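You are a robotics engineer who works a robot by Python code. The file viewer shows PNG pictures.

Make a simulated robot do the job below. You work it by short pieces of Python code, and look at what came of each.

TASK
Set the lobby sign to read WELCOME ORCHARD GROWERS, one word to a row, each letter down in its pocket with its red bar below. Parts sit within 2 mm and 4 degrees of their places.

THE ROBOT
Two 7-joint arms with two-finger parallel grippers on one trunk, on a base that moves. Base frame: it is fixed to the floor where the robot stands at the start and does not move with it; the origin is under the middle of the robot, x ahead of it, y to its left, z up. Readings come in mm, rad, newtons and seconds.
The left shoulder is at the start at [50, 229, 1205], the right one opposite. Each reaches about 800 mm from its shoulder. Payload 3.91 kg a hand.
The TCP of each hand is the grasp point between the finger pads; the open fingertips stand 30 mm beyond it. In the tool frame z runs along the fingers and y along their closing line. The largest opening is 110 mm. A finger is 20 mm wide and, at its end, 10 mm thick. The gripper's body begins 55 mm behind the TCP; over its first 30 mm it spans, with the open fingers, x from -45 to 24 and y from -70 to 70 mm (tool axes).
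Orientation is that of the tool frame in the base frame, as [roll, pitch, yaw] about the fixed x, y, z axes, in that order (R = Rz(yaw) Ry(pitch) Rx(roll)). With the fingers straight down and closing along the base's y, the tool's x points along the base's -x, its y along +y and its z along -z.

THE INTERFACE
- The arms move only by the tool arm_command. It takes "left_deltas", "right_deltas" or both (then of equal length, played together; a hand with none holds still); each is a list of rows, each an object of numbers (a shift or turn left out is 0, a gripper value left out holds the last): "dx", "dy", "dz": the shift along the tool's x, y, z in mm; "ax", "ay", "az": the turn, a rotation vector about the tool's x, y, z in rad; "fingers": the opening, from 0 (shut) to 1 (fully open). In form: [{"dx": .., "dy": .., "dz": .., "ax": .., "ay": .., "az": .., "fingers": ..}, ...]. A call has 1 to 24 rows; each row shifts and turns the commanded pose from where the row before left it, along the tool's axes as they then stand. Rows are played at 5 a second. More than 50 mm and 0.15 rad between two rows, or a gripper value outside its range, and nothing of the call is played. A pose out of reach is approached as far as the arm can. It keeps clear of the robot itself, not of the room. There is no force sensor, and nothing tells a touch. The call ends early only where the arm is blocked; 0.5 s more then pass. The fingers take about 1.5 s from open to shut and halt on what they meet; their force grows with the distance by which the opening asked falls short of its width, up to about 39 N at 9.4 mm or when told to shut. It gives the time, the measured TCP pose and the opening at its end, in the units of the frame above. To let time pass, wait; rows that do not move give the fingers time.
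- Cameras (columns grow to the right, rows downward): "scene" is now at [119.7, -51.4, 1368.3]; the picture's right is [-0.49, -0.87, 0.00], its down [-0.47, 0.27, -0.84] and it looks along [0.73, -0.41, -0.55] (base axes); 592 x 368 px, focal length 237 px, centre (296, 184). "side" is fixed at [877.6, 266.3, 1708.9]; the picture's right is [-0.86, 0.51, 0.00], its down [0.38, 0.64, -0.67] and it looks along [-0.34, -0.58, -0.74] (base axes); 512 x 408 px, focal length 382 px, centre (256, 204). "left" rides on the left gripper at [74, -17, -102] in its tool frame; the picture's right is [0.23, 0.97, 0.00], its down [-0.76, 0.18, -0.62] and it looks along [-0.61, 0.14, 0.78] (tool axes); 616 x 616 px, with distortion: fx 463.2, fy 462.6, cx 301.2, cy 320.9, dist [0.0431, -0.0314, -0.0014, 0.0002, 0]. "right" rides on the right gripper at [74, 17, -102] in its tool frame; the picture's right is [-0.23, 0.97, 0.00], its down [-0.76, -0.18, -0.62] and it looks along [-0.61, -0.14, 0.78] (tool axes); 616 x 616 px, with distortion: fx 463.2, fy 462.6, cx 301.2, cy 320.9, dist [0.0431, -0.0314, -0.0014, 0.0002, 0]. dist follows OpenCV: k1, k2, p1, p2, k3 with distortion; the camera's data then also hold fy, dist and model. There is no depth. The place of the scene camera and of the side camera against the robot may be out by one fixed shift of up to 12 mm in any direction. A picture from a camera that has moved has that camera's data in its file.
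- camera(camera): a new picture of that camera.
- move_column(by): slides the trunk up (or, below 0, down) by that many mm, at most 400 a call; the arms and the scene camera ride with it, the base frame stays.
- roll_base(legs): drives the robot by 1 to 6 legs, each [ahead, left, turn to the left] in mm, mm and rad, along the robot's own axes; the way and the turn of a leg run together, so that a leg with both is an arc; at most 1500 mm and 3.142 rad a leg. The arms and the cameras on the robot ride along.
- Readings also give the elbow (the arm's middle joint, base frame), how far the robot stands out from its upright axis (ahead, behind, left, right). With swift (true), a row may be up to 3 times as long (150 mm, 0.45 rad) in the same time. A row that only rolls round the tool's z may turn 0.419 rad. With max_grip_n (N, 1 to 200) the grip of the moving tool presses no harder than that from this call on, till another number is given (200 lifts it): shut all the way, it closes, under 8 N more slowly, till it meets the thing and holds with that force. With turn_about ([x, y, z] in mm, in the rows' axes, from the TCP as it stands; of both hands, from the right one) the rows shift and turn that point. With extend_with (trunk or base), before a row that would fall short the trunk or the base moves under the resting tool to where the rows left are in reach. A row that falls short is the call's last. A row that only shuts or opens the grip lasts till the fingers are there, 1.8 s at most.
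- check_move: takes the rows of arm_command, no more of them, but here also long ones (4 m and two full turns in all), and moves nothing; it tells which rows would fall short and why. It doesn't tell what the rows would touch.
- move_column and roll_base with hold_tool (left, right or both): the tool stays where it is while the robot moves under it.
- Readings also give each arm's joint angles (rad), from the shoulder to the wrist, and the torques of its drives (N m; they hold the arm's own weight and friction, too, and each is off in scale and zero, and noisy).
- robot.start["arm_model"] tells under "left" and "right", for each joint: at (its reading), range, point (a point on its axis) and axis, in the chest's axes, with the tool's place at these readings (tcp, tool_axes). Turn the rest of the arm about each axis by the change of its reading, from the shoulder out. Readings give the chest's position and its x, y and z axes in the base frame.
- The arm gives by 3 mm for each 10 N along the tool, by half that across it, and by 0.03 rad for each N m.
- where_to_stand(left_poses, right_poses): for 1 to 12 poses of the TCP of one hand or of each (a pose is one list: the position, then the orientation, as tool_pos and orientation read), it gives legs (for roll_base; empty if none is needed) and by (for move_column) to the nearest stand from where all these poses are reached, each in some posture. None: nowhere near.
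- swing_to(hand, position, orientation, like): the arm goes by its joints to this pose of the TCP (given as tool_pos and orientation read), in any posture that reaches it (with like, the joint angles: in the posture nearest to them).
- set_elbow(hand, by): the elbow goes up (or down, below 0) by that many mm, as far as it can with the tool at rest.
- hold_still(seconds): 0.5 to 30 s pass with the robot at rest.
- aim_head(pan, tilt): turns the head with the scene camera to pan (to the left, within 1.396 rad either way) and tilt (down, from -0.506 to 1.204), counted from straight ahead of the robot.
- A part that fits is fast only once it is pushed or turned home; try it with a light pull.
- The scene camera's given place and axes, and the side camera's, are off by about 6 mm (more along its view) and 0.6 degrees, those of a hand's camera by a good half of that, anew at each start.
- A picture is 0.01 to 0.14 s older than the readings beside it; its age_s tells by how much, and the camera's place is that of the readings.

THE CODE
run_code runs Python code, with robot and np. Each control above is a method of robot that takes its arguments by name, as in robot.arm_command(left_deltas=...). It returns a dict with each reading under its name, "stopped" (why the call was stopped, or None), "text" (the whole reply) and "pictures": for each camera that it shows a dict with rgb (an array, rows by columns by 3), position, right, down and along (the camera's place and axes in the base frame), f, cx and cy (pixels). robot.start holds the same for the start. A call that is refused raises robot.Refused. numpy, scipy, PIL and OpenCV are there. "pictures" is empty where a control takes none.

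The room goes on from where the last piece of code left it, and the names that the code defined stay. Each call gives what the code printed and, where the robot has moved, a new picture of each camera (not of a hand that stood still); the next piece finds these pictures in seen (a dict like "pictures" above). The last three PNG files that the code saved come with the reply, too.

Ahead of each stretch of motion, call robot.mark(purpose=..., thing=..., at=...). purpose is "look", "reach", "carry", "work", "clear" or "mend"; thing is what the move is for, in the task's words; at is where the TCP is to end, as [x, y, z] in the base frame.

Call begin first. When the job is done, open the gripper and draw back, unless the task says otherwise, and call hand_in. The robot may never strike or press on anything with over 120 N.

Request:
begin()

```text
The code runs in /workdir/runs/start0.
time_s: 0.0
left_tool_pos: [416.8, -23.6, 1207.2]
left_orientation: [3.141, -0.001, -3.141]
left_width: 110.0
left_joint angles: [1.986, 0.159, -1.48, 1.445, -1.176, 1.766, -1.796]
left_joint torques: [12.63, 2.86, 6.48, -1.69, 0.03, -0.02, 0.11]
left_elbow: [330.4, 258.6, 1330.4]
right_tool_pos: [268.9, -316.9, 1230.3]
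right_orientation: [-3.14, -0.001, 3.141]
right_width: 109.8
right_joint angles: [0.148, 2.004, 0.471, 2.173, -0.848, 1.782, -2.384]
right_joint torques: [2.08, 6.98, 4.45, -5.38, -0.11, -0.02, 0.1]
right_elbow: [48.3, -508.3, 1345.7]
trunk travel left (down, up): [-425.0, 78.0]
robot x, y, heading: [-0.8, 1.0, -0.002]
stands out: [461.0, 295.0, 316.0, 580.0]
chest position: [0.1, 0.1, 1204.7]
chest axes: [[1.0, 0.0, 0.0], [0.0, 1.0, 0.0], [0.0, 0.0, 1.0]]
head pan, tilt: [-0.517, 0.578]
at 0 s; pictures: scene, right, left, side
```

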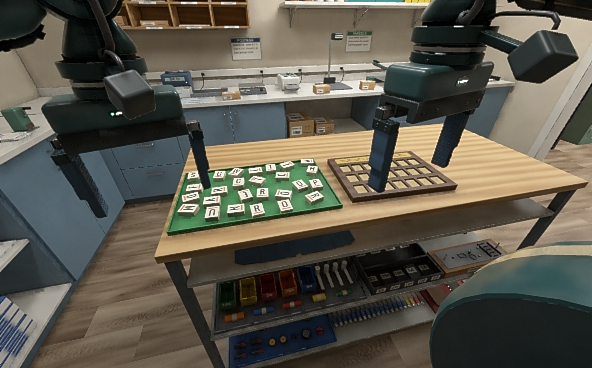

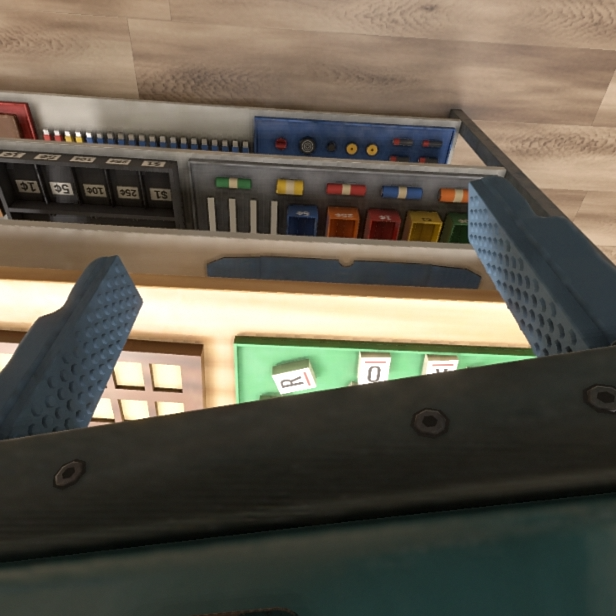

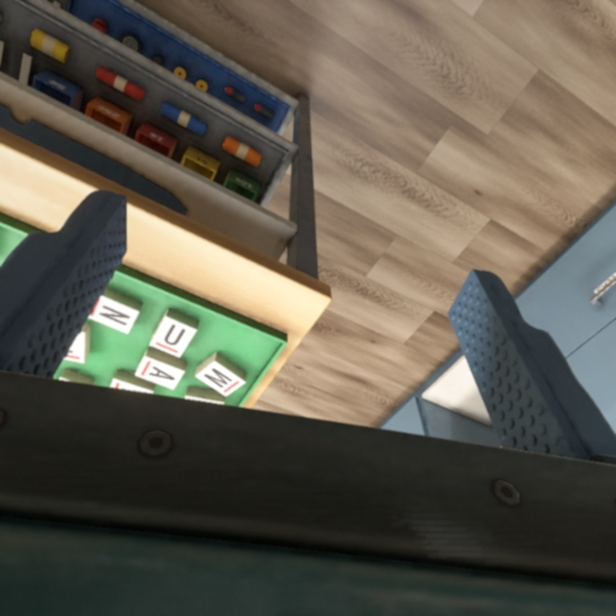

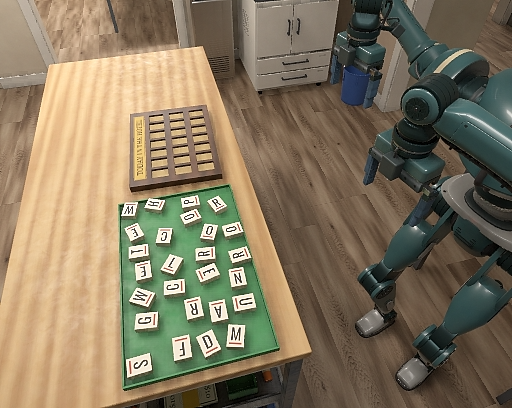

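```python
import cv2, numpy as np
from PIL import Image
S=robot.start
print(S.keys())
for k,p in S['pictures'].items():
    print(k,{a:(b if a!='rgb' else b.shape) for a,b in p.items()})
print(S['arm_model'])
def up(rgb,box,s,name):
    x0,y0,x1,y1=box
    im=cv2.resize(rgb[y0:y1,x0:x1],None,fx=s,fy=s,interpolation=cv2.INTER_CUBIC)
    Image.fromarray(im).save(name)
up(S['pictures']['side']['rgb'],(100,180,300,400),5,'a.png')
up(S['pictures']['side']['rgb'],(110,90,250,210),7,'b.png')
up(S['pictures']['scene']['rgb'],(150,130,470,250),4,'c.png')
```

```text
dict_keys(['stopped', 'text', 'time_s', 'left_tool_pos', 'left_orientation', 'left_width', 'left_joint angles', 'left_joint torques', 'left_elbow', 'right_tool_pos', 'right_orientation', 'right_width', 'right_joint angles', 'right_joint torques', 'right_elbow', 'trunk travel left (down, up)', 'robot x, y, heading', 'stands out', 'chest position', 'chest axes', 'head pan, tilt', 'pictures', 'arm_model'])
scene {'position': array([ 119.7,  -51.4, 1368.3]), 'right': array([-0.494 , -0.8695,  0.    ]), 'down': array([-0.475 ,  0.2699, -0.8376]), 'along': array([ 0.7282, -0.4138, -0.5464]), 'f': 236.7, 'cx': 296.0, 'cy': 184.0, 'age_s': 0.039, 'rgb': (368, 592, 3)}
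right {'position': array([ 195.3, -301. , 1331.6]), 'right': array([ 2.296e-01,  9.733e-01, -4.000e-04]), 'down': array([ 0.7619, -0.1794,  0.6223]), 'along': array([ 0.6056, -0.1432, -0.7828]), 'f': 463.2, 'cx': 301.2, 'cy': 320.9, 'fy': 462.6, 'dist': array([ 0.0431, -0.0314, -0.0014,  0.0002,  0.    ]), 'model': 'radial', 'age_s': 0.025, 'rgb': (616, 616, 3)}
left {'position': array([ 342.9,  -40. , 1308.5]), 'right': array([-2.271e-01,  9.739e-01,  7.000e-04]), 'down': array([0.7615, 0.1772, 0.6234]), 'along': array([ 0.607 ,  0.1421, -0.782 ]), 'f': 463.2, 'cx': 301.2, 'cy': 320.9, 'fy': 462.6, 'dist': array([ 0.0431, -0.0314, -0.0014,  0.0002,  0.    ]), 'model': 'radial', 'age_s': 0.05, 'rgb': (616, 616, 3)}
side {'position': array([ 877.6,  266.3, 1708.9]), 'right': array([-0.8602,  0.51  ,  0.    ]), 'down': array([ 0.3786,  0.6386, -0.6699]), 'along': array([-0.3416, -0.5762, -0.7425]), 'f': 381.9, 'cx': 256.0, 'cy': 204.0, 'age_s': 0.08, 'rgb': (408, 512, 3)}
{'left': {'at': [1.98584, 0.15813, -1.48021, 1.44461, -1.17653, 1.7668, -1.79664], 'range': [[-1.15192, 2.96706], [-0.40143, 2.56563], [-2.56563, 2.56563], [0.03491, 2.51327], [-2.86234, 2.86234], [-2.00713, 2.00713], [-3.00197, 3.00197]], 'point': [[50.0, 164.6, 0.0], [50.0, 229.0, 0.0], [134.0, 243.6, 37.0], [332.3, 258.2, 126.4], [371.0, 172.0, 152.6], [415.9, -23.0, 192.4], [415.9, -23.0, 137.4]], 'axis': [[0.0, -1.0, 0.0], [-0.4033, 0.0, 0.9151], [-0.9036, -0.1575, -0.3983], [0.4147, -0.0893, -0.9056], [-0.2199, 0.9558, -0.1949], [0.9745, 0.2242, 0.0], [0.0, 0.0001, 1.0]], 'slides': [False, False, False, False, False, False, False], 'tcp': [415.9, -23.0, 2.4], 'tool_axes': [[-1.0, -0.0003, 0.0], [-0.0003, 1.0, -0.0001], [0.0, -0.0001, -1.0]]}, 'right': {'at': [0.148, 2.00311, 0.47124, 2.17293, -0.84806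, 1.78163, -2.38464], 'range': [[-1.15192, 2.96706], [-0.40143, 2.56563], [-2.56563, 2.56563], [0.03491, 2.51327], [-2.86234, 2.86234], [-2.00713, 2.00713], [-3.00197, 3.00197]], 'point': [[50.0, -164.6, 0.0], [50.0, -229.0, 0.0], [44.3, -313.4, 38.5], [47.3, -506.7, 139.3], [123.8, -455.1, 172.3], [268.9, -318.2, 215.1], [268.9, -318.2, 160.1]], 'axis': [[0.0, -1.0, 0.0], [-0.9891, 0.0, -0.1475], [-0.0618, -0.908, 0.4144], [-0.5683, 0.3733, 0.7333], [0.7112, 0.671, 0.2096], [-0.6862, 0.7274, -0.0001], [0.0003, 0.0002, -1.0]], 'slides': [False, False, False, False, False, False, False], 'tcp': [269.0, -318.2, 25.1], 'tool_axes': [[-1.0, 0.0007, -0.0003], [0.0007, 1.0, 0.0002], [0.0003, 0.0002, -1.0]]}}
at 0 s; pictures: a.png, b.png, c.png
```

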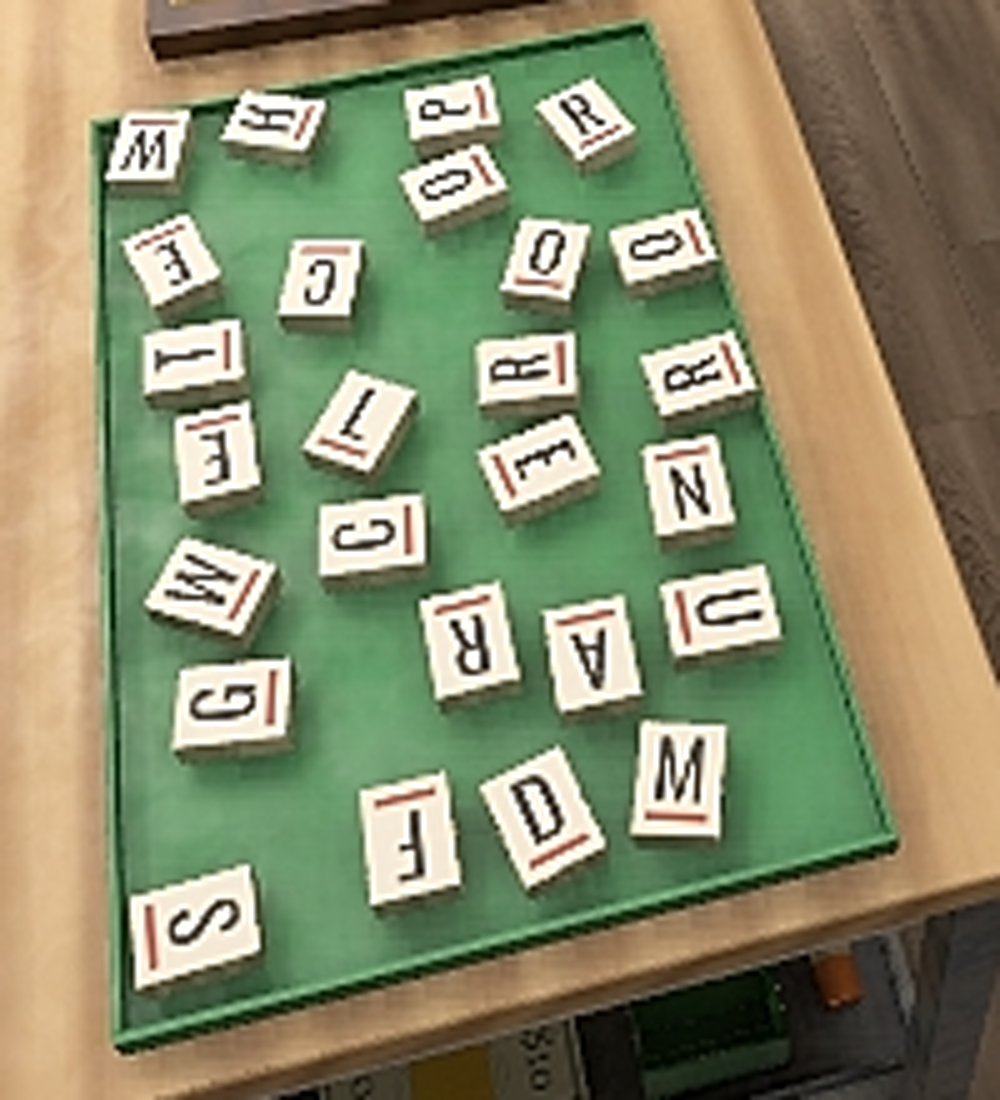

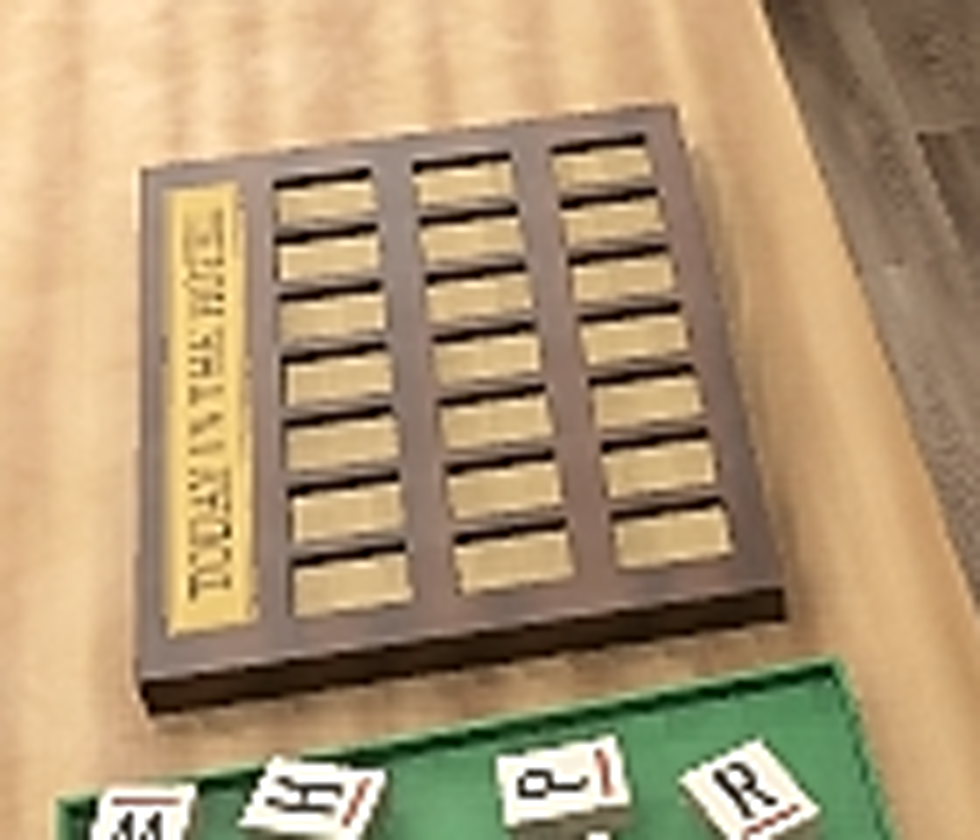

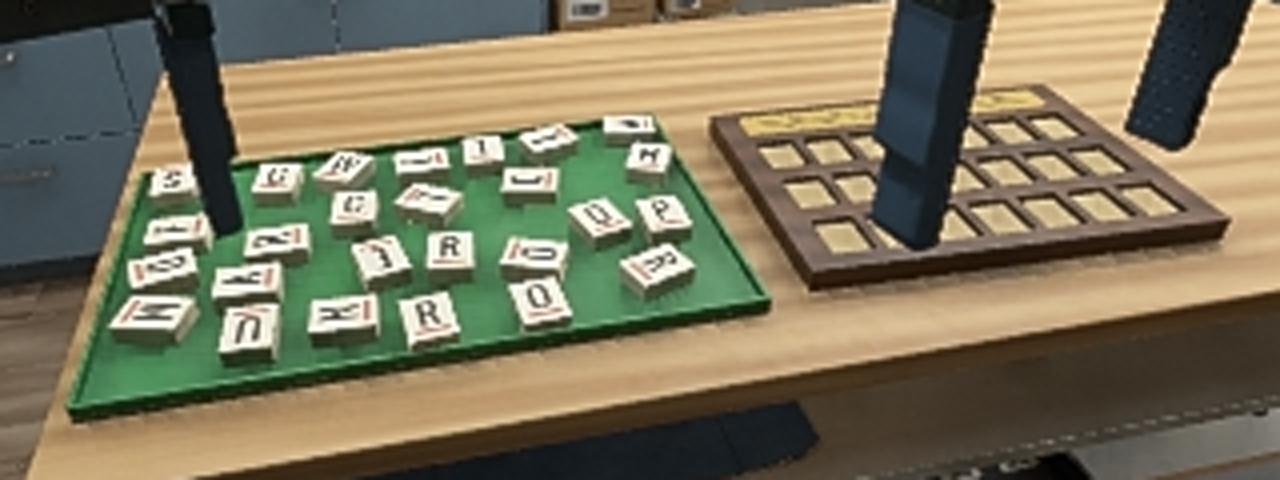

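```python
from scipy.spatial.transform import Rotation as Rot
def camR(p): return np.array([p['right'],p['down'],p['along']],float).T  # cam->base
def Kof(p): return np.array([[p['f'],0,p['cx']],[0,p.get('fy',p['f']),p['cy']],[0,0,1.]])
def ray(p,uv):
    uv=np.array(uv,float).reshape(-1,1,2)
    d=np.array(p['dist'],float) if 'dist' in p else np.zeros(5)
    n=cv2.undistortPoints(uv,Kof(p),d).reshape(-1,2)
    v=np.c_[n,np.ones(len(n))]@camR(p).T
    return v/np.linalg.norm(v,axis=1)[:,None]
def onz(p,uv,z):
    v=ray(p,uv); o=np.array(p['position'],float)
    return o+v*((z-o[2])/v[:,2])[:,None]
def proj(p,P):
    P=np.array(P,float).reshape(-1,3)
    c=(P-np.array(p['position']))@camR(p)
    d=np.array(p['dist'],float) if 'dist' in p else np.zeros(5)
    uv,_=cv2.projectPoints(c,np.zeros(3),np.zeros(3),Kof(p),d)
    return uv.reshape(-1,2)
def tri(obs):
    A=np.zeros((3,3));b=np.zeros(3)
    for p,uv in obs:
        v=ray(p,uv)[0];M=np.eye(3)-np.outer(v,v);A+=M;b+=M@np.array(p['position'])
    X=np.linalg.solve(A,b)
    return X,[np.round(proj(p,X)[0]-uv,1) for p,uv in obs]
P0=S['pictures']
sd,sc=P0['side'],P0['scene']
for n,a,b in [('tray nr',(229.6,184.4),(342.5,205)),('tray nl',(279.4,348.6),(167.5,232.5)),('tray fl',(123.6,389),(185.7,173.7)),('tray fr',(118.4,204.4),(313.7,159.2)),
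  ('sign nl',(110+783/7,90+587/7),(150+808/4,130+272/4)),('sign fl',(110+138/7,90+680/7),(150+710/4,130+117/4)),('sign fr',(110+140/7,90+170/7),(150+1043/4,130+84/4)),('sign nr',(110+675/7,90+103/7),(150+1229/4,130+220/4))]:
    print(n,tri([(sd,np.array(a)-.4),(sc,np.array(b)-.4)]))
```

```text
tray nr (array([ 543.0773138 , -451.72240421,  923.61461575]), [array([-0.2, -0.3]), array([-0.2,  0.3])])
tray nl (array([680.08082205,  22.62348201, 921.19480783]), [array([-1., -1.]), array([-1. ,  0.7])])
tray fl (array([982.28835426, -65.93844732, 919.6302016 ]), [array([-0.8, -1.2]), array([-0.6,  0.5])])
tray fr (array([ 844.80338974, -544.07314792,  920.49441936]), [array([-0.3, -0.6]), array([-0.3,  0.4])])
sign nl (array([ 546.8011057 , -491.29601967,  934.04827335]), [array([-0., -0.]), array([-0. ,  0.1])])
sign fl (array([ 797.51150103, -579.1250854 ,  932.99639694]), [array([-0.2, -0.4]), array([-0.2,  0.3])])
sign fr (array([ 682.06183806, -929.50219133,  933.01134087]), [array([-0.2, -1. ]), array([-0.6,  0.7])])
sign nr (array([ 428.70919734, -842.40711757,  933.93271182]), [array([-0.1, -0.5]), array([-0.4,  0.5])])
at 0 s; pictures: none, as the robot has not moved
```

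```python
def topview(p,z,org,ang,srange,drange,sc=2.0):
    # picture: columns = s (to the right), rows = -d (far at top)
    f=np.array([np.cos(ang),np.sin(ang),0]); r=np.array([np.sin(ang),-np.cos(ang),0])
    ss=np.arange(srange[0],srange[1],1/sc); dd=np.arange(drange[1],drange[0],-1/sc)
    Sg,Dg=np.meshgrid(ss,dd)
    P=np.array([org[0],org[1],z])+Sg[...,None]*r+Dg[...,None]*f
    c=(P.reshape(-1,3)-np.array(p['position']))@camR(p)
    x=c[:,0]/c[:,2];y=c[:,1]/c[:,2]
    if 'dist' in p:
        k1,k2,p1,p2,k3=p['dist'];r2=x*x+y*y;g=1+k1*r2+k2*r2*r2
        bad=(r2>1.3)|(c[:,2]<0)
        x,y=x*g+2*p1*x*y+p2*(r2+2*x*x),y*g+p1*(r2+2*y*y)+2*p2*x*y
        x[bad]=-9
    u=(p['f']*x+p['cx']).reshape(Sg.shape).astype('f4');v=(p.get('fy',p['f'])*y+p['cy']).reshape(Sg.shape).astype('f4')
    return cv2.remap(p['rgb'],u,v,cv2.INTER_CUBIC)
ORG=np.array([680.,22.6]);ANG=-0.281
Fd=np.array([np.cos(ANG),np.sin(ANG)]);Rt=np.array([np.sin(ANG),-np.cos(ANG)])
def sd_of(P): P=np.array(P)[...,:2]-ORG; return np.stack([P@Rt,P@Fd],-1)
def xy_of(s,d): return ORG+s*Rt+d*Fd
a=topview(sd,930,ORG,ANG,(-50,950),(-100,360),1.6);Image.fromarray(a).save('a.png')
a=topview(sc,930,ORG,ANG,(-50,950),(-100,360),1.6);Image.fromarray(a).save('b.png')
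up(sd['rgb'],(330,130,512,408),4,'c.png')
X,e=tri([(sd,(311,351)),(sc,(154.5,257.5))]);print(X,e,sd_of(X))
print(sd_of(onz(sd,[(311,351),(203,46),(49,65)],X[2])))
print('feet',onz(sd,[(355,329),(397,378)],20))
```

```text
[621.32033617  58.68769153 905.8809524 ] [array([-0.5, -0.4]), array([-0.6,  0.4])] [-18.39943897 -66.38588007]
[[ -19.59173847  -67.1432307 ]
 [1403.0495477   -69.81517308]
 [1395.6802649   586.47621766]]
feet [[ 103.76541577 -146.3204218    20.        ]
 [  93.05722369  110.02200377   20.        ]]
at 0 s; pictures: a.png, b.png, c.png
```

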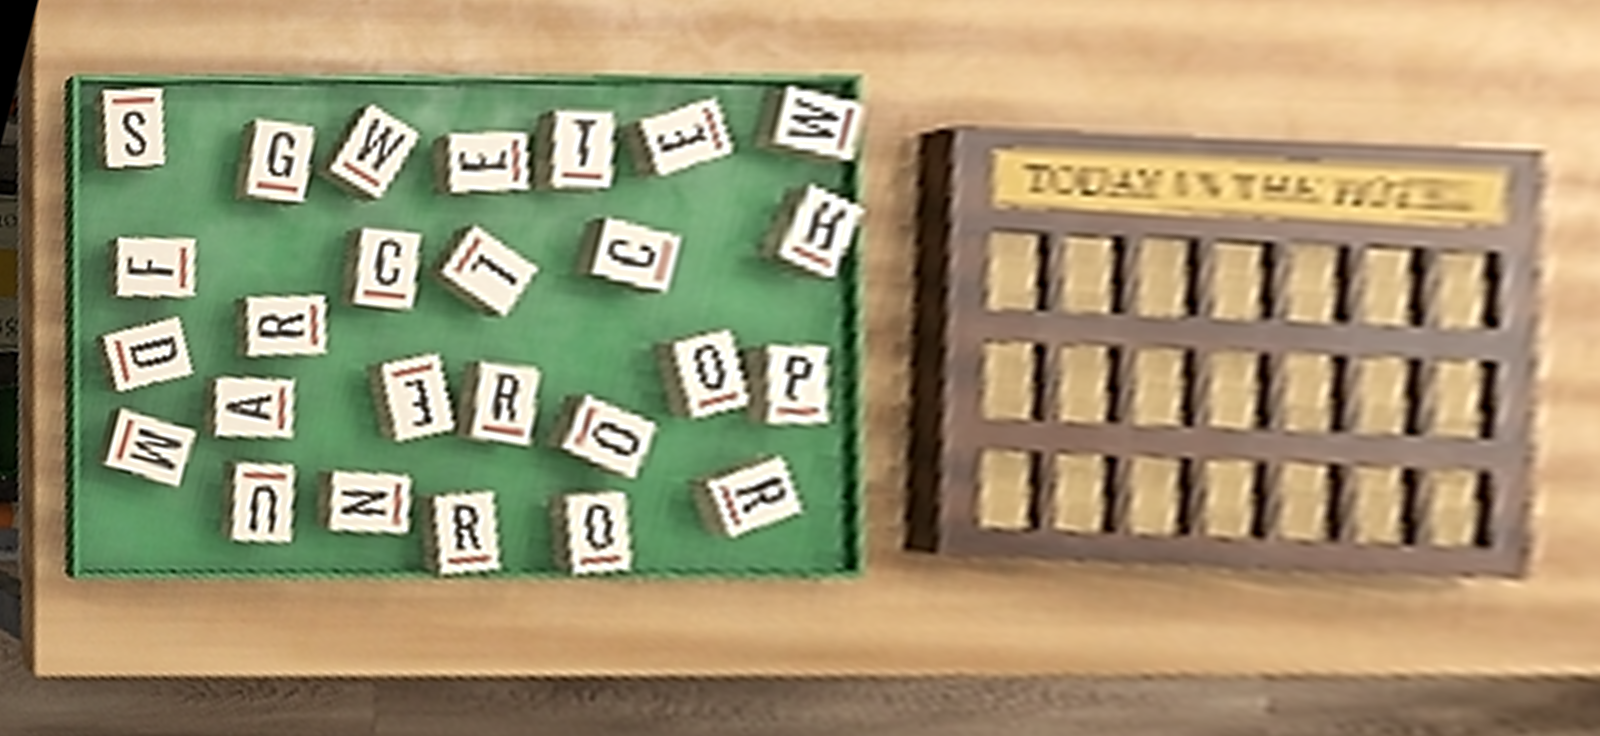

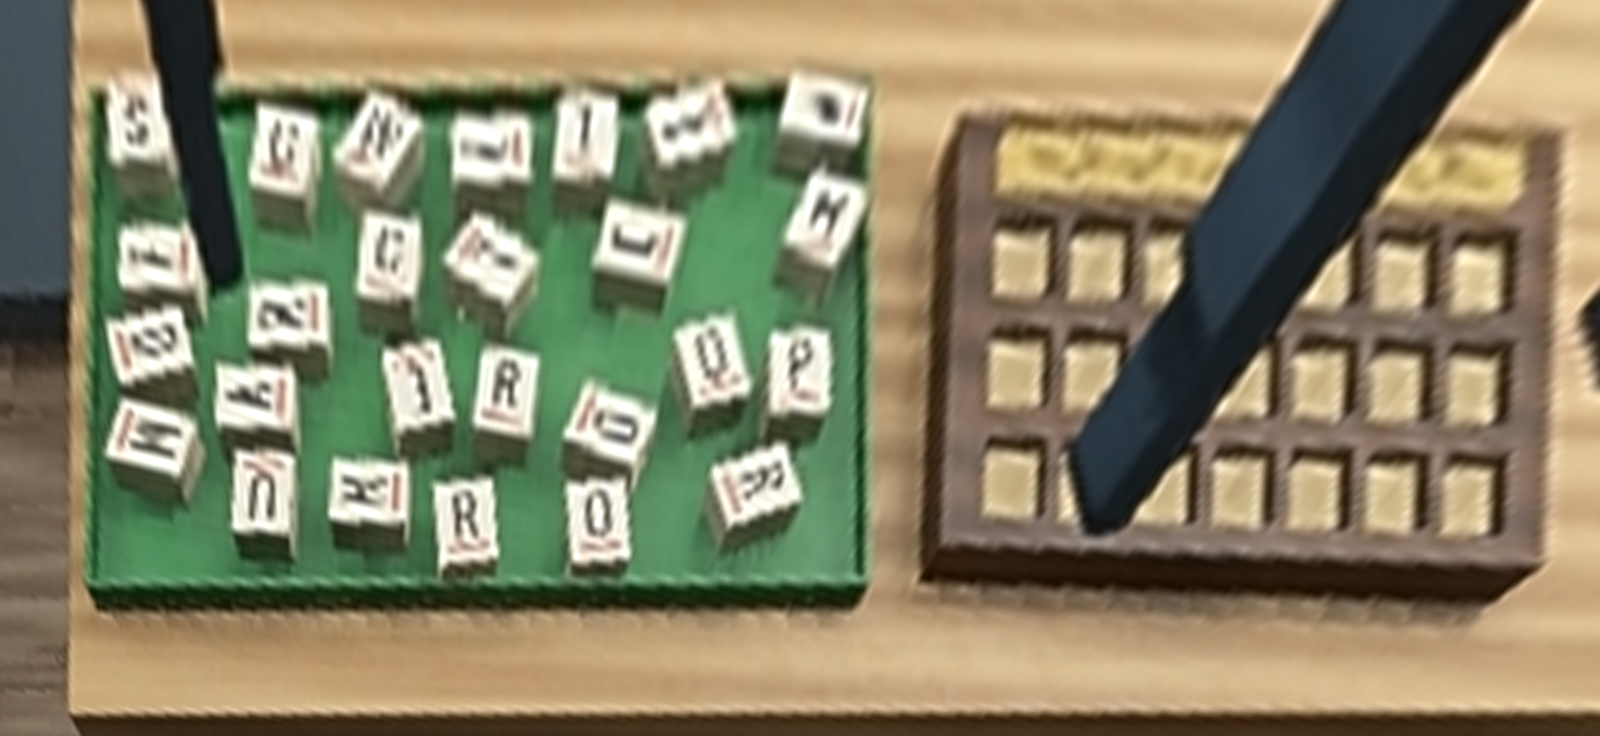

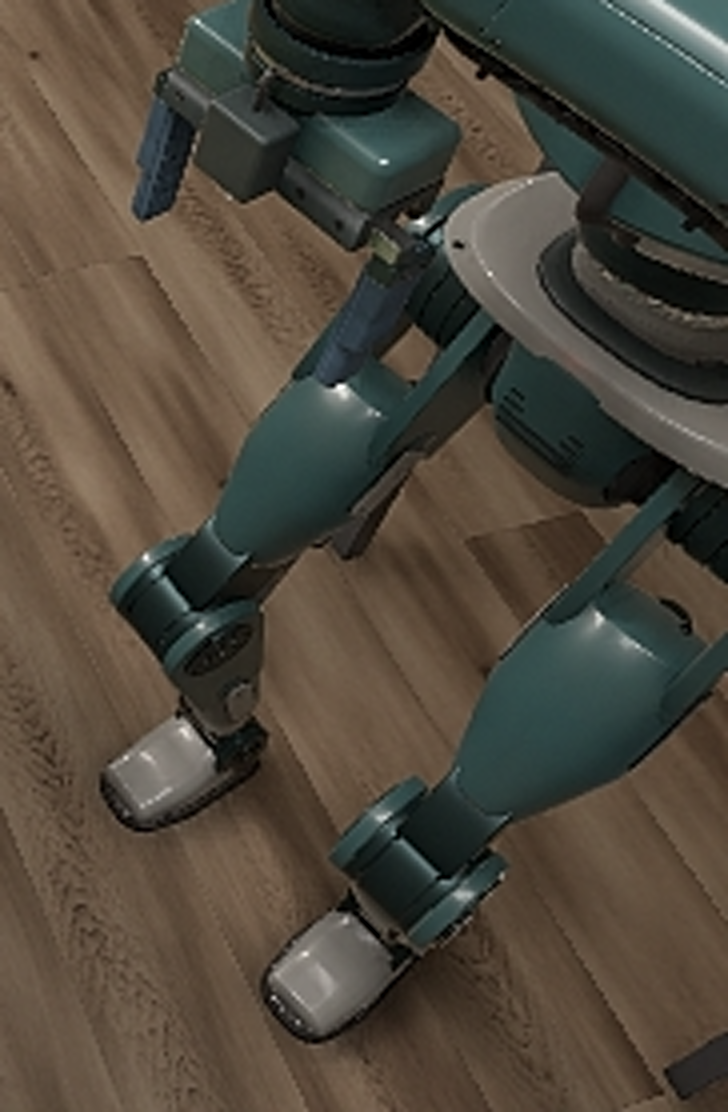

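```python
def ony(p,uv,y):
    v=ray(p,uv); o=np.array(p['position'],float)
    return o+v*((y-o[1])/v[:,1])[:,None]
cpx=lambda u,v:(330+u/4,130+v/4)
print('r knee',ony(sd,[cpx(140,625),cpx(185,600)],-146),'l knee',ony(sd,[cpx(365,880),cpx(415,855)],110))
for z in (350,400,450,500): print(z,onz(sd,[cpx(140,625),cpx(365,880)],z).round())
print('hip plate',[onz(sd,[cpx(447,235),cpx(520,345)],z).round() for z in (900,950,1000)])
AM=S['arm_model']
def fk(q,arm='right',pts=False):
    m=AM[arm];R=np.eye(3);t=np.zeros(3);Ps=[];As=[]
    for i in range(7):
        a=np.array(m['axis'][i]);a=a/np.linalg.norm(a);p=np.array(m['point'][i])
        Ps.append(R@p+t);As.append(R@a)
        Ri=Rot.from_rotvec(a*(q[i]-m['at'][i])).as_matrix()
        t=R@(p-Ri@p)+t;R=R@Ri
    P=R@np.array(m['tcp'])+t;RR=R@np.array(m['tool_axes']).T
    return (P,RR,np.array(Ps),np.array(As)) if pts else (P,RR)
q=np.array(AM['right']['at'])
for e in (0.035,0.2,0.4,0.6,0.8,1.0):
    q2=q.copy();q2[3]=e;_,_,Ps,_=fk(q2,pts=True);print(e,np.linalg.norm(Ps[5]-Ps[1]))
P,RR,Ps,As=fk(np.zeros(7),pts=True);print(P,RR.round(2),Ps.round(),As.round(2))
# shelves
for uv1,uv2 in []: pass
up(sc['rgb'],(140,220,400,368),4,'a.png')
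```

```text
r knee [[ 166.42113565 -146.          461.49420003]
 [ 110.08708384 -146.          457.3918756 ]] l knee [[ 79.04682815 110.         307.61226534]
 [-19.42452318 110.         240.72189931]]
350 [[ 103. -183.  350.]
 [ 103.  115.  350.]]
400 [[ 131. -166.  400.]
 [ 132.  120.  400.]]
450 [[ 160. -150.  450.]
 [ 160.  126.  450.]]
500 [[ 188. -133.  500.]
 [ 189.  131.  500.]]
hip plate [array([[   2., -133.,  900.],
       [  42.,  -34.,  900.]]), array([[  56., -109.,  950.],
       [  94.,  -15.,  950.]]), array([[ 110.,  -84., 1000.],
       [ 146.,    3., 1000.]])]
0.035 610.625484638381
0.2 610.9690474194902
0.4 605.8170013945667
0.6 594.6135334334386
0.8 577.4706835743634
1.0 554.5599038758777
[  50.178189   -229.02687935 -800.01816152] [[-1. -0. -0.]
 [-0.  1.  0.]
 [ 0.  0. -1.]] [[  50. -165.    0.]
 [  50. -229.    0.]
 [  50. -229.  -93.]
 [  70. -229. -310.]
 [  50. -229. -406.]
 [  50. -229. -610.]
 [  50. -229. -665.]] [[ 0. -1.  0.]
 [-1.  0. -0.]
 [ 0. -0. -1.]
 [ 0. -1. -0.]
 [-0.  0. -1.]
 [ 0. -1. -0.]
 [-0.  0. -1.]]
at 0 s; pictures: a.png
```

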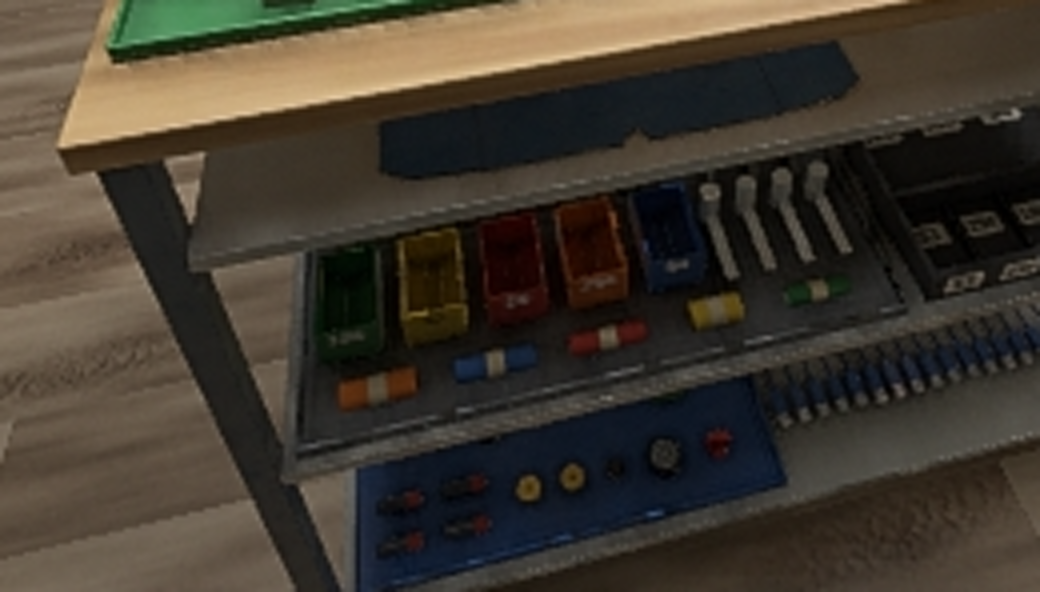

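```python
lf,rg=P0['left'],P0['right']
for n,a,b in [('top',(154.5,257.5),(331,289)),('sh1',(187.5,285.5),(297,228)),('sh2',(211.2,339.2),(297,147)),('tray',(167.5,232.5),(286,338))]:
    X,e=tri([(sc,a),(lf,b)]);print(n,X.round(),sd_of(X).round(),e)
print('tray nr',tri([(sd,(229.2,184)),(sc,(342.1,204.6)),(rg,(235,341))]))
print('sign nl',tri([(sd,(110+783/7-.4,90+587/7-.4)),(sc,(150+808/4-.4,130+272/4-.4)),(rg,(201,352))]))
LIM={k:np.array(AM[k]['range']) for k in AM}
def Rdown(yaw): # yaw: heading of the tool's -x (0 = camera toward -x, closing along y)
    return Rot.from_euler('z',yaw).as_matrix()@np.diag([-1.,1,-1])
def ik(P,R,q0,arm='right',it=100,qref=None):
    q=np.array(q0,float);L=LIM[arm]
    for k in range(it):
        p,r,Ps,As=fk(q,arm,True)
        e=np.r_[(P-p)/300,Rot.from_matrix(R@r.T).as_rotvec()]
        if np.linalg.norm(e)<1e-4: break
        J=np.vstack([np.cross(As,p-Ps).T/300,As.T])
        dq=J.T@np.linalg.solve(J@J.T+1e-3*np.eye(6),e)
        q=np.clip(q+dq*min(1,0.3/np.abs(dq).max()),L[:,0]+.02,L[:,1]-.02)
    return q,np.linalg.norm(e)
T0={ # s,d, bar direction (deg in the s,d plane)
'S':(133,128,90),'G':(282,162,-95),'W1':(376,151,-122),'E1':(488,162,2),'T':(582,149,-90),'E2':(686,138,18),'W2':(818,122,-8),'H':(822,230,-110),
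'F':(155,266,0),'C1':(388,267,-94),'L':(492,270,138),'C2':(638,255,-10),'R1':(286,325,2),'D':(150,354,195),'A':(255,407,0),'M':(152,447,165),
'E3':(418,397,102),'R2':(505,403,-95),'O1':(611,436,158),'O2':(710,373,-77),'P':(797,384,-90),'U':(263,502,90),'N':(370,502,-2),'R3':(468,532,-87),'O3':(598,531,-87),'R4':(754,496,202)}
T0={k:(u/1.6-50,360-v/1.6,a) for k,(u,v,a) in T0.items()}
for k,v in T0.items(): print(k,np.round(v))
print(robot.where_to_stand(right_poses=[[*xy_of(33,280),955,3.1416,0,3.1416+ANG+1.57],[*xy_of(868,178),960,3.1416,0,3.1416+ANG+1.57],[*xy_of(865,40),960,3.1416,0,3.1416+ANG+1.57]]))
print(robot.where_to_stand(right_poses=[[*xy_of(33,280),955,3.1416,0,3.1416+ANG+1.57],[*xy_of(865,40),960,3.1416,0,3.1416+ANG+1.57]]))
```

```text
top [584.  48. 940.] [  3. -99.] [array([ 0.9, -0.2]), array([1.6, 0.5])]
sh1 [611.  16. 776.] [ 26. -65.] [array([-0.6,  0.2]), array([-1.2, -0.3])]
sh2 [618.  14. 449.] [ 25. -57.] [array([-0.8,  0.4]), array([-1.5, -0.4])]
tray [653.  16. 943.] [ 14. -25.] [array([-0.1,  0. ]), array([-0.2, -0.1])]
tray nr (array([ 539.96253312, -459.29048487,  914.90953826]), [array([-0.3, -0.2]), array([2.1, 2.3]), array([4.1, 6.2])])
sign nl (array([ 542.91221647, -500.95275776,  923.59923893]), [array([-0.1,  0.2]), array([2.8, 2.5]), array([5. , 7.7])])
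S [ 33. 280.  90.]
G [126. 259. -95.]
W1 [ 185.  266. -122.]
E1 [255. 259.   2.]
T [314. 267. -90.]
E2 [379. 274.  18.]
W2 [461. 284.  -8.]
H [ 464.  216. -110.]
F [ 47. 194.   0.]
C1 [192. 193. -94.]
L [258. 191. 138.]
C2 [349. 201. -10.]
R1 [129. 157.   2.]
D [ 44. 139. 195.]
A [109. 106.   0.]
M [ 45.  81. 165.]
E3 [211. 112. 102.]
R2 [266. 108. -95.]
O1 [332.  88. 158.]
O2 [394. 127. -77.]
P [448. 120. -90.]
U [114.  46.  90.]
N [181.  46.  -2.]
R3 [242.  28. -87.]
O3 [324.  28. -87.]
R4 [421.  50. 202.]
{'stopped': None, 'text': 'legs: None\nby: None', 'legs': None, 'by': None, 'pictures': {}}
{'stopped': None, 'text': 'legs: None\nby: None', 'legs': None, 'by': None, 'pictures': {}}
at 0 s; pictures: scene, side
```

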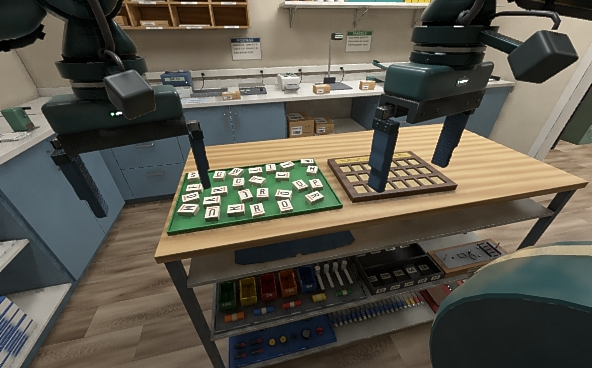

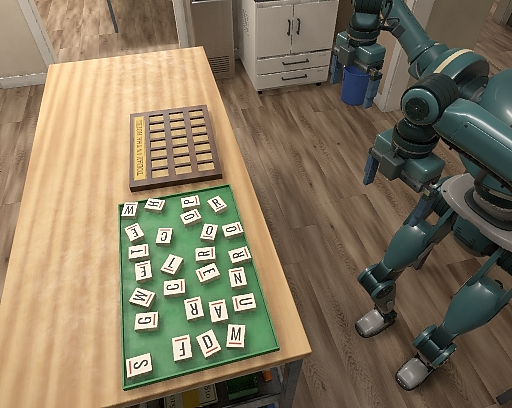

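```python
import time
def pose(s,d,z,psi): # psi in deg, table frame
    return [*map(float,xy_of(s,d)),z,np.pi,0,float((np.pi+ANG+np.radians(psi)+np.pi)%(2*np.pi)-np.pi)]
def show(r):
    if r['legs'] is None: return None
    x=y=h=0
    for a,l,t in r['legs']:
        if abs(t)>1e-6:
            dx=(a*np.sin(t)-l*(1-np.cos(t)))/t;dy=(a*(1-np.cos(t))+l*np.sin(t))/t
        else: dx,dy=a,l
        x+=dx*np.cos(h)-dy*np.sin(h);y+=dx*np.sin(h)+dy*np.cos(h);h+=t
    sh=np.array([x,y])+Rot.from_euler('z',h).apply([50,-229,0])[:2]
    return r['legs'],r['by'],'centre',sd_of([x,y]).round(),'theta',round(np.degrees(h-ANG)),'shoulder',sd_of(sh).round()
for d in (200,280,330,380,430,480):
    print(d,show(robot.where_to_stand(right_poses=[pose(400,d,955,270)])))
print('S',show(robot.where_to_stand(right_poses=[pose(33,280,955,270)])))
print('rest',show(robot.where_to_stand(right_poses=[pose(126,259,955,270),pose(866,180,960,270),pose(44,139,955,195),pose(421,50,955,200)])))
```

```text
200 ([[225.0, -150.0, 0.0]], 0.0, 'centre', array([ 292., -389.]), 'theta', 16, 'shoulder', array([ 498., -278.]))
280 ([[225.0, -150.0, 0.0], [0.0, 0.0, 0.524]], 0.0, 'centre', array([ 292., -389.]), 'theta', 46, 'shoulder', array([ 415., -190.]))
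330 ([[225.0, -150.0, 0.0], [0.0, 0.0, 1.047]], 0.0, 'centre', array([ 292., -389.]), 'theta', 76, 'shoulder', array([ 299., -155.]))
380 ([[1050.0, 225.0, 0.0]], 0.0, 'centre', array([-297.,  299.]), 'theta', 16, 'shoulder', array([-91., 411.]))
430 ([[1050.0, 225.0, 0.0]], 0.0, 'centre', array([-297.,  299.]), 'theta', 16, 'shoulder', array([-91., 411.]))
480 ([[1050.0, 225.0, 0.0]], 0.0, 'centre', array([-297.,  299.]), 'theta', 16, 'shoulder', array([-91., 411.]))
S ([[300.0, 75.0, 0.0], [0.0, 0.0, 0.524]], 0.0, 'centre', array([  55., -380.]), 'theta', 46, 'shoulder', array([ 178., -180.]))
rest ([[150.0, -300.0, 0.0], [0.0, 0.0, 1.047]], 0.0, 'centre', array([ 457., -420.]), 'theta', 76, 'shoulder', array([ 463., -185.]))
at 0 s; pictures: scene, side
```

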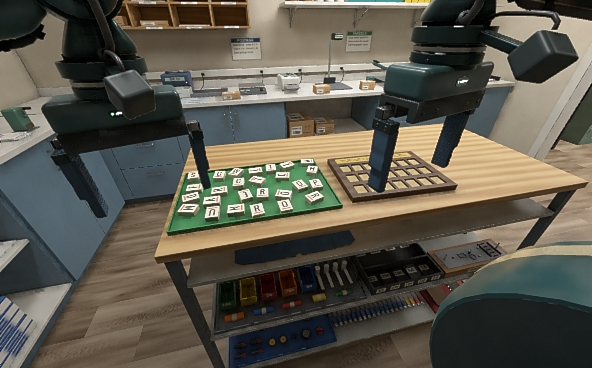

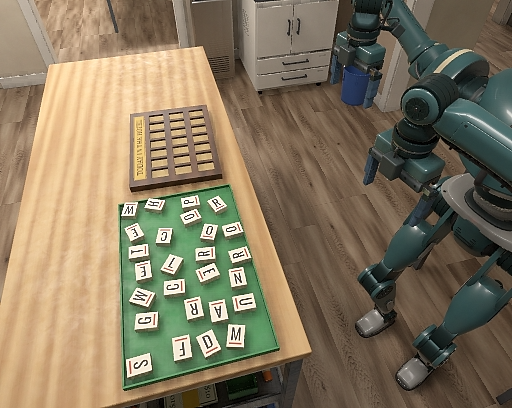

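```python
res={}
t0=time.time()
for s in (200,300,500,600,700):
  for d in (270,310,340,365):
    r=show(robot.where_to_stand(right_poses=[pose(s,d,955,270)]))
    if r: res[(tuple(r[3]),r[5])]=(s,d,r[7],r[1],round(np.hypot(s-r[7][0],d-r[7][1])))
for k in sorted(res,key=lambda k:k[0][1]): print(k,res[k])
print(time.time()-t0)
```

```text
((np.float64(220.0), np.float64(-410.0)), 46) (300, 270, array([ 343., -210.]), 0.0, 482)
((np.float64(529.0), np.float64(-399.0)), 76) (600, 310, array([ 536., -165.]), 0.0, 479)
((np.float64(529.0), np.float64(-399.0)), 46) (700, 270, array([ 652., -199.]), 0.0, 471)
((np.float64(292.0), np.float64(-389.0)), 76) (300, 340, array([ 299., -155.]), 0.0, 495)
((np.float64(292.0), np.float64(-389.0)), 46) (600, 270, array([ 415., -190.]), 0.0, 496)
((np.float64(55.0), np.float64(-380.0)), 31) (200, 270, array([ 225., -218.]), 0.0, 489)
((np.float64(55.0), np.float64(-380.0)), 46) (200, 310, array([ 178., -180.]), 0.0, 490)
((np.float64(601.0), np.float64(-378.0)), 76) (700, 365, array([ 608., -144.]), 0.0, 517)
((np.float64(601.0), np.float64(-378.0)), 46) (700, 310, array([ 724., -178.]), 0.0, 489)
((np.float64(-337.0), np.float64(-103.0)), 16) (200, 365, array([-131.,    9.]), 0.0, 486)
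((np.float64(-328.0), np.float64(134.0)), 16) (300, 365, array([-121.,  246.]), 0.0, 437)
8.833463430404663
at 0 s; pictures: scene, side
```

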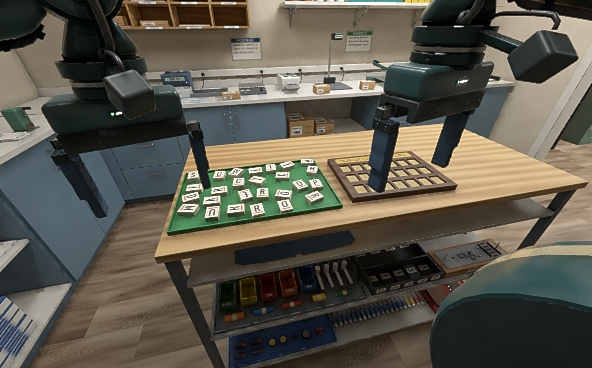

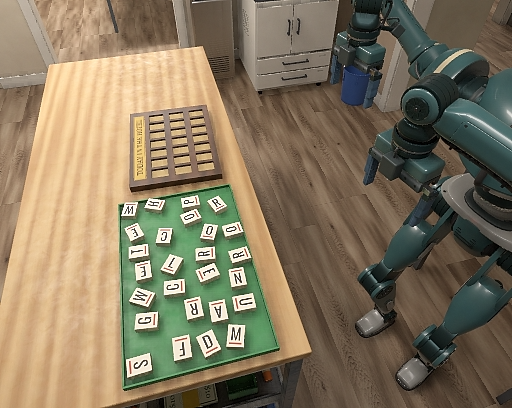

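```python
def Rof(o): return Rot.from_euler('xyz',o).as_matrix()
def rows_between(P0,R0,wps):
    # wps: list of (P,R,fingers or None) -> rows
    rows=[];P,R=np.array(P0,float),R0
    for Pn,Rn,f in wps:
        d=R.T@(np.array(Pn)-P);a=Rot.from_matrix(R.T@Rn).as_rotvec()
        row=dict(dx=float(d[0]),dy=float(d[1]),dz=float(d[2]),ax=float(a[0]),ay=float(a[1]),az=float(a[2]))
        if f is not None: row['fingers']=float(f)
        rows.append(row);P,R=np.array(Pn,float),Rn
    return rows
Pn,Rn=np.array(S['right_tool_pos']),Rof(S['right_orientation'])
for hd in (-5,-60,-100):
  for rad in (540,570,590,600):
    T=np.array([50+rad*np.cos(np.radians(hd)),-229+rad*np.sin(np.radians(hd)),950])
    Tm=np.array([50+400*np.cos(np.radians(hd)),-229+400*np.sin(np.radians(hd)),1000])
    r=robot.check_move(right_deltas=rows_between(Pn,Rn,[(Tm,Rdown(np.radians(-130)),None),(T,Rdown(np.radians(-135)),None)]))
    print(hd,rad,r['text'].replace('\n',' | '))
```

```text
-5 540 right hand would fall short: row 2 (row 2: joint 1, 2 at its end (1 is at the shoulder); short by 49.0 mm and 0.035 rad; another posture of the arm reaches the last pose; with extend_with the robot looks for a place from which the rows are in reach)
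-5 570 right hand would fall short: row 2 (row 2: joint 1, 2 at its end (1 is at the shoulder); short by 76.0 mm and 0.035 rad; another posture of the arm reaches the last pose; with extend_with the robot looks for a place from which the rows are in reach)
-5 590 right hand would fall short: row 2 (row 2: joint 1, 2 at its end (1 is at the shoulder); short by 95.0 mm and 0.035 rad; another posture of the arm reaches the last pose; with extend_with the robot looks for a place from which the rows are in reach)
-5 600 right hand would fall short: row 2 (row 2: joint 1, 2 at its end (1 is at the shoulder); short by 104.0 mm and 0.052 rad; another posture of the arm reaches the last pose; with extend_with the robot looks for a place from which the rows are in reach)
-60 540 every row is in reach
-60 570 every row is in reach
-60 590 every row is in reach
-60 600 every row is in reach
-100 540 right hand would fall short: row 1, 2 (row 1: joint 2, 6 at its end (1 is at the shoulder); short by 121.0 mm and 0.559 rad; another posture of the arm reaches the last pose; with extend_with the robot looks for a place from which the rows are in reach)
-100 570 right hand would fall short: row 1, 2 (row 1: joint 2, 6 at its end (1 is at the shoulder); short by 121.0 mm and 0.559 rad; another posture of the arm reaches the last pose; with extend_with the robot looks for a place from which the rows are in reach)
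-100 590 right hand would fall short: row 1, 2 (row 1: joint 2, 6 at its end (1 is at the shoulder); short by 121.0 mm and 0.559 rad; another posture of the arm reaches the last pose; with extend_with the robot looks for a place from which the rows are in reach)
-100 600 right hand would fall short: row 1, 2 (row 1: joint 2, 6 at its end (1 is at the shoulder); short by 121.0 mm and 0.559 rad; another posture of the arm reaches the last pose; with extend_with the robot looks for a place from which the rows are in reach)
at 0 s; pictures: scene, side
```

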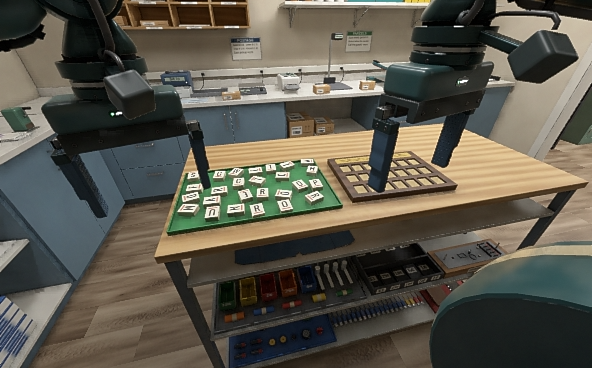

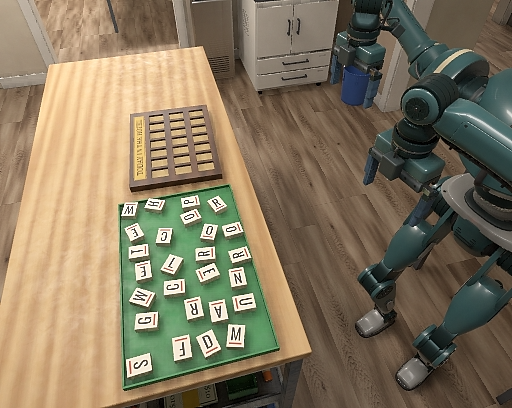

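```python
def stand(s0,dc,th):
    h=ANG+np.radians(th);Rz=Rot.from_euler('z',h).as_matrix()
    off=Rz@np.array([50,-229,0]);sc_=s0-off[:2]@Rt
    return np.r_[xy_of(sc_,dc),0],Rz,h
def ik_sw(P,R,sw,arm='right'):
    # analytic-ish: elbow at swivel sw (0 = straight down, 90 = outward level)
    Sh=np.array([50,-229.,0]);W=P-R[:,2]*190;v=W-Sh;D=np.linalg.norm(v);n=v/D
    L1,L2=np.hypot(310,20),np.hypot(300,20)
    if D>L1+L2-1: return None
    a=(L1**2-L2**2+D*D)/(2*D);r=np.sqrt(L1*L1-a*a)
    dn=np.array([0,0,-1.]);dn=dn-n*(dn@n);dn/=np.linalg.norm(dn);out=np.cross(dn,n)
    e=np.cos(np.radians(sw))*dn+np.sin(np.radians(sw))*out
    E=Sh+a*n+r*e;ax=np.cross(E-Sh,W-E);ax/=np.linalg.norm(ax)
    u=(E-Sh)/L1;u=Rot.from_rotvec(-ax*np.arctan2(20,310)).apply(u)
    q2=np.arcsin(-u[1]);q1=np.arctan2(u[0],-u[2])
    if q1<-2.2:q1+=2*np.pi
    R12=Rot.from_rotvec([0,-q1,0])*Rot.from_rotvec([-q2,0,0]);l=R12.inv().apply(ax)
    q3=np.arctan2(-l[0],-l[1])
    f=Rot.from_rotvec(ax*np.arctan2(20,300)).apply((W-E)/L2);q4=np.arctan2(np.cross(u,f)@ax,u@f)
    R4=R12*Rot.from_rotvec([0,0,-q3])*Rot.from_rotvec([0,-q4,0])
    M=R4.inv()*Rot.from_matrix(R@np.diag([-1.,1,-1]))
    a5,a6,a7=M.as_euler('ZYZ');best=None
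    for c in ((-a5,-a6,-a7),(-a5+np.pi,a6,-a7+np.pi)):
        c=(np.array(c)+np.pi)%(2*np.pi)-np.pi
        if c[1]>0: best=c
    return np.r_[q1,q2,q3,q4,best],E
def local(st,s,d,z,psi,zc=1204.7):
    C,Rz,h=st;P=Rz.T@(np.r_[xy_of(s,d),z]-C)-[0,0,zc]
    return P,Rz.T@Rdown(ANG+np.radians(psi))
np.set_printoptions(precision=2,suppress=True,linewidth=160)
st=stand(448,-380,30)
for zc in (1205,1265):
  print('chest',zc)
  for n,(s,d,psi) in dict(r3c7=(860,43,270),r1c7=(866,178,270),r3c1=(583,55,270),r3c4=(720,50,270),G=(126,259,265),M=(45,81,165),R4=(421,50,202),R3=(242,28,273)).items():
    for sw in (40,60,80):
        P,R=local(st,s,d,955,psi,zc);r=ik_sw(P,R,sw)
        print(n,sw,r[0],'elbow z',round(r[1][2]+zc),'err',np.round(np.linalg.norm(fk(r[0])[0]-P),1))
```

```text
chest 1205
r3c7 40 [-0.57  0.82  1.4   1.39 -2.37  1.99 -2.09] elbow z 1037 err 0.0
r3c7 60 [-0.9   0.86  1.37  1.39 -2.06  1.8  -1.95] elbow z 1085 err 0.0
r3c7 80 [-1.24  0.9   1.36  1.39 -1.78  1.59 -1.87] elbow z 1143 err 0.0
r1c7 40 [-0.03  1.19  0.85  0.76 -2.43  1.76 -2.13] elbow z 1103 err 0.1
r1c7 60 [-0.31  1.28  0.78  0.76 -2.1   1.66 -2.05] elbow z 1128 err 0.0
r1c7 80 [-0.68  1.37  0.82  0.76 -1.77  1.54 -2.  ] elbow z 1158 err 0.0
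r3c1 40 [-0.35  0.64  0.85  2.19 -2.24  2.21 -1.22] elbow z 976 err 0.1
r3c1 60 [-0.67  0.84  0.89  2.19 -1.99  1.94 -1.03] elbow z 1045 err 0.1
r3c1 80 [-1.09  1.02  1.07  2.19 -1.82  1.64 -0.92] elbow z 1128 err 0.1
r3c4 40 [-0.48  0.66  1.19  1.89 -2.29  2.14 -1.68] elbow z 996 err 0.1
r3c4 60 [-0.83  0.77  1.2   1.89 -2.02  1.9  -1.5 ] elbow z 1057 err 0.1
r3c4 80 [-1.21  0.86  1.27  1.89 -1.8   1.62 -1.41] elbow z 1133 err 0.1
G 40 [ 1.18  0.17 -0.69  0.75 -2.43  1.76 -0.65] elbow z 1103 err 0.1
G 60 [ 1.28  0.25 -1.04  0.75 -2.1   1.66 -0.56] elbow z 1128 err 0.1
G 80 [ 1.4   0.3  -1.4   0.75 -1.77  1.54 -0.52] elbow z 1158 err 0.1
M 40 [ 0.99  0.07 -0.83  1.31 -2.38  1.96  1.63] elbow z 1045 err 0.1
M 60 [ 1.16  0.18 -1.13  1.31 -2.06  1.79  1.77] elbow z 1090 err 0.1
M 80 [ 1.37  0.24 -1.45  1.31 -1.78  1.58  1.84] elbow z 1145 err 0.1
R4 40 [ 0.01  0.7   0.19  2.32 -2.22  2.24  0.58] elbow z 969 err 0.1
R4 60 [-0.05  1.01  0.08  2.32 -1.99  1.96  0.77] elbow z 1040 err 0.1
R4 80 [-0.06  1.32 -0.06  2.32 -1.84  1.65  0.88] elbow z 1127 err 0.1
R3 40 [ 0.56  0.51 -0.57  2.13 -2.25  2.2  -0.15] elbow z 980 err 0.1
R3 60 [ 0.8   0.73 -0.89  2.13 -2.    1.93  0.03] elbow z 1047 err 0.1
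R3 80 [ 1.19  0.86 -1.35  2.13 -1.81  1.64  0.13] elbow z 1129 err 0.1
chest 1265
r3c7 40 [-0.51  0.75  1.31  1.33 -2.43  1.86 -2.14] elbow z 1075 err 0.0
r3c7 60 [-0.79  0.81  1.23  1.33 -2.13  1.69 -1.99] elbow z 1120 err 0.0
r3c7 80 [-1.09  0.89  1.18  1.33 -1.86  1.49 -1.9 ] elbow z 1174 err 0.0
r1c7 40 [ 0.03  1.13  0.76  0.65 -2.46  1.62 -2.17] elbow z 1145 err 0.1
r1c7 60 [-0.14  1.21  0.6   0.65 -2.13  1.54 -2.09] elbow z 1166 err 0.1
r1c7 80 [-0.32  1.31  0.43  0.65 -1.8   1.43 -2.05] elbow z 1191 err 0.0
r3c1 40 [-0.39  0.53  0.77  2.13 -2.4   2.06 -1.32] elbow z 1018 err 0.1
r3c1 60 [-0.65  0.75  0.74  2.13 -2.16  1.82 -1.11] elbow z 1082 err 0.1
r3c1 80 [-0.97  0.96  0.81  2.13 -1.98  1.55 -0.96] elbow z 1160 err 0.1
r3c4 40 [-0.46  0.56  1.1   1.83 -2.4   2.   -1.75] elbow z 1035 err 0.0
r3c4 60 [-0.76  0.69  1.06  1.83 -2.13  1.78 -1.56] elbow z 1093 err 0.0
r3c4 80 [-1.09  0.83  1.06  1.83 -1.92  1.53 -1.44] elbow z 1165 err 0.1
G 40 [ 1.13  0.14 -0.7   0.64 -2.46  1.62 -0.69] elbow z 1146 err 0.1
G 60 [ 1.21  0.21 -1.05  0.64 -2.13  1.54 -0.61] elbow z 1166 err 0.1
G 80 [ 1.31  0.25 -1.4   0.64 -1.8   1.43 -0.57] elbow z 1191 err 0.1
M 40 [ 0.9   0.07 -0.87  1.25 -2.44  1.83  1.59] elbow z 1083 err 0.1
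M 60 [ 1.07  0.17 -1.17  1.25 -2.13  1.67  1.73] elbow z 1125 err 0.1
M 80 [ 1.27  0.22 -1.5   1.25 -1.85  1.48  1.81] elbow z 1176 err 0.1
R4 40 [-0.13  0.62  0.16  2.25 -2.41  2.07  0.45] elbow z 1014 err 0.1
R4 60 [-0.17  0.93  0.02  2.25 -2.18  1.83  0.68] elbow z 1079 err 0.1
R4 80 [-0.11  1.24 -0.19  2.25 -2.02  1.55  0.84] elbow z 1159 err 0.1
R3 40 [ 0.42  0.51 -0.6   2.07 -2.4   2.05 -0.25] elbow z 1021 err 0.1
R3 60 [ 0.68  0.73 -0.93  2.07 -2.15  1.81 -0.04] elbow z 1084 err 0.1
R3 80 [ 1.06  0.85 -1.4   2.07 -1.96  1.54  0.1 ] elbow z 1161 err 0.1
at 0 s; pictures: none, as the robot has not moved
```

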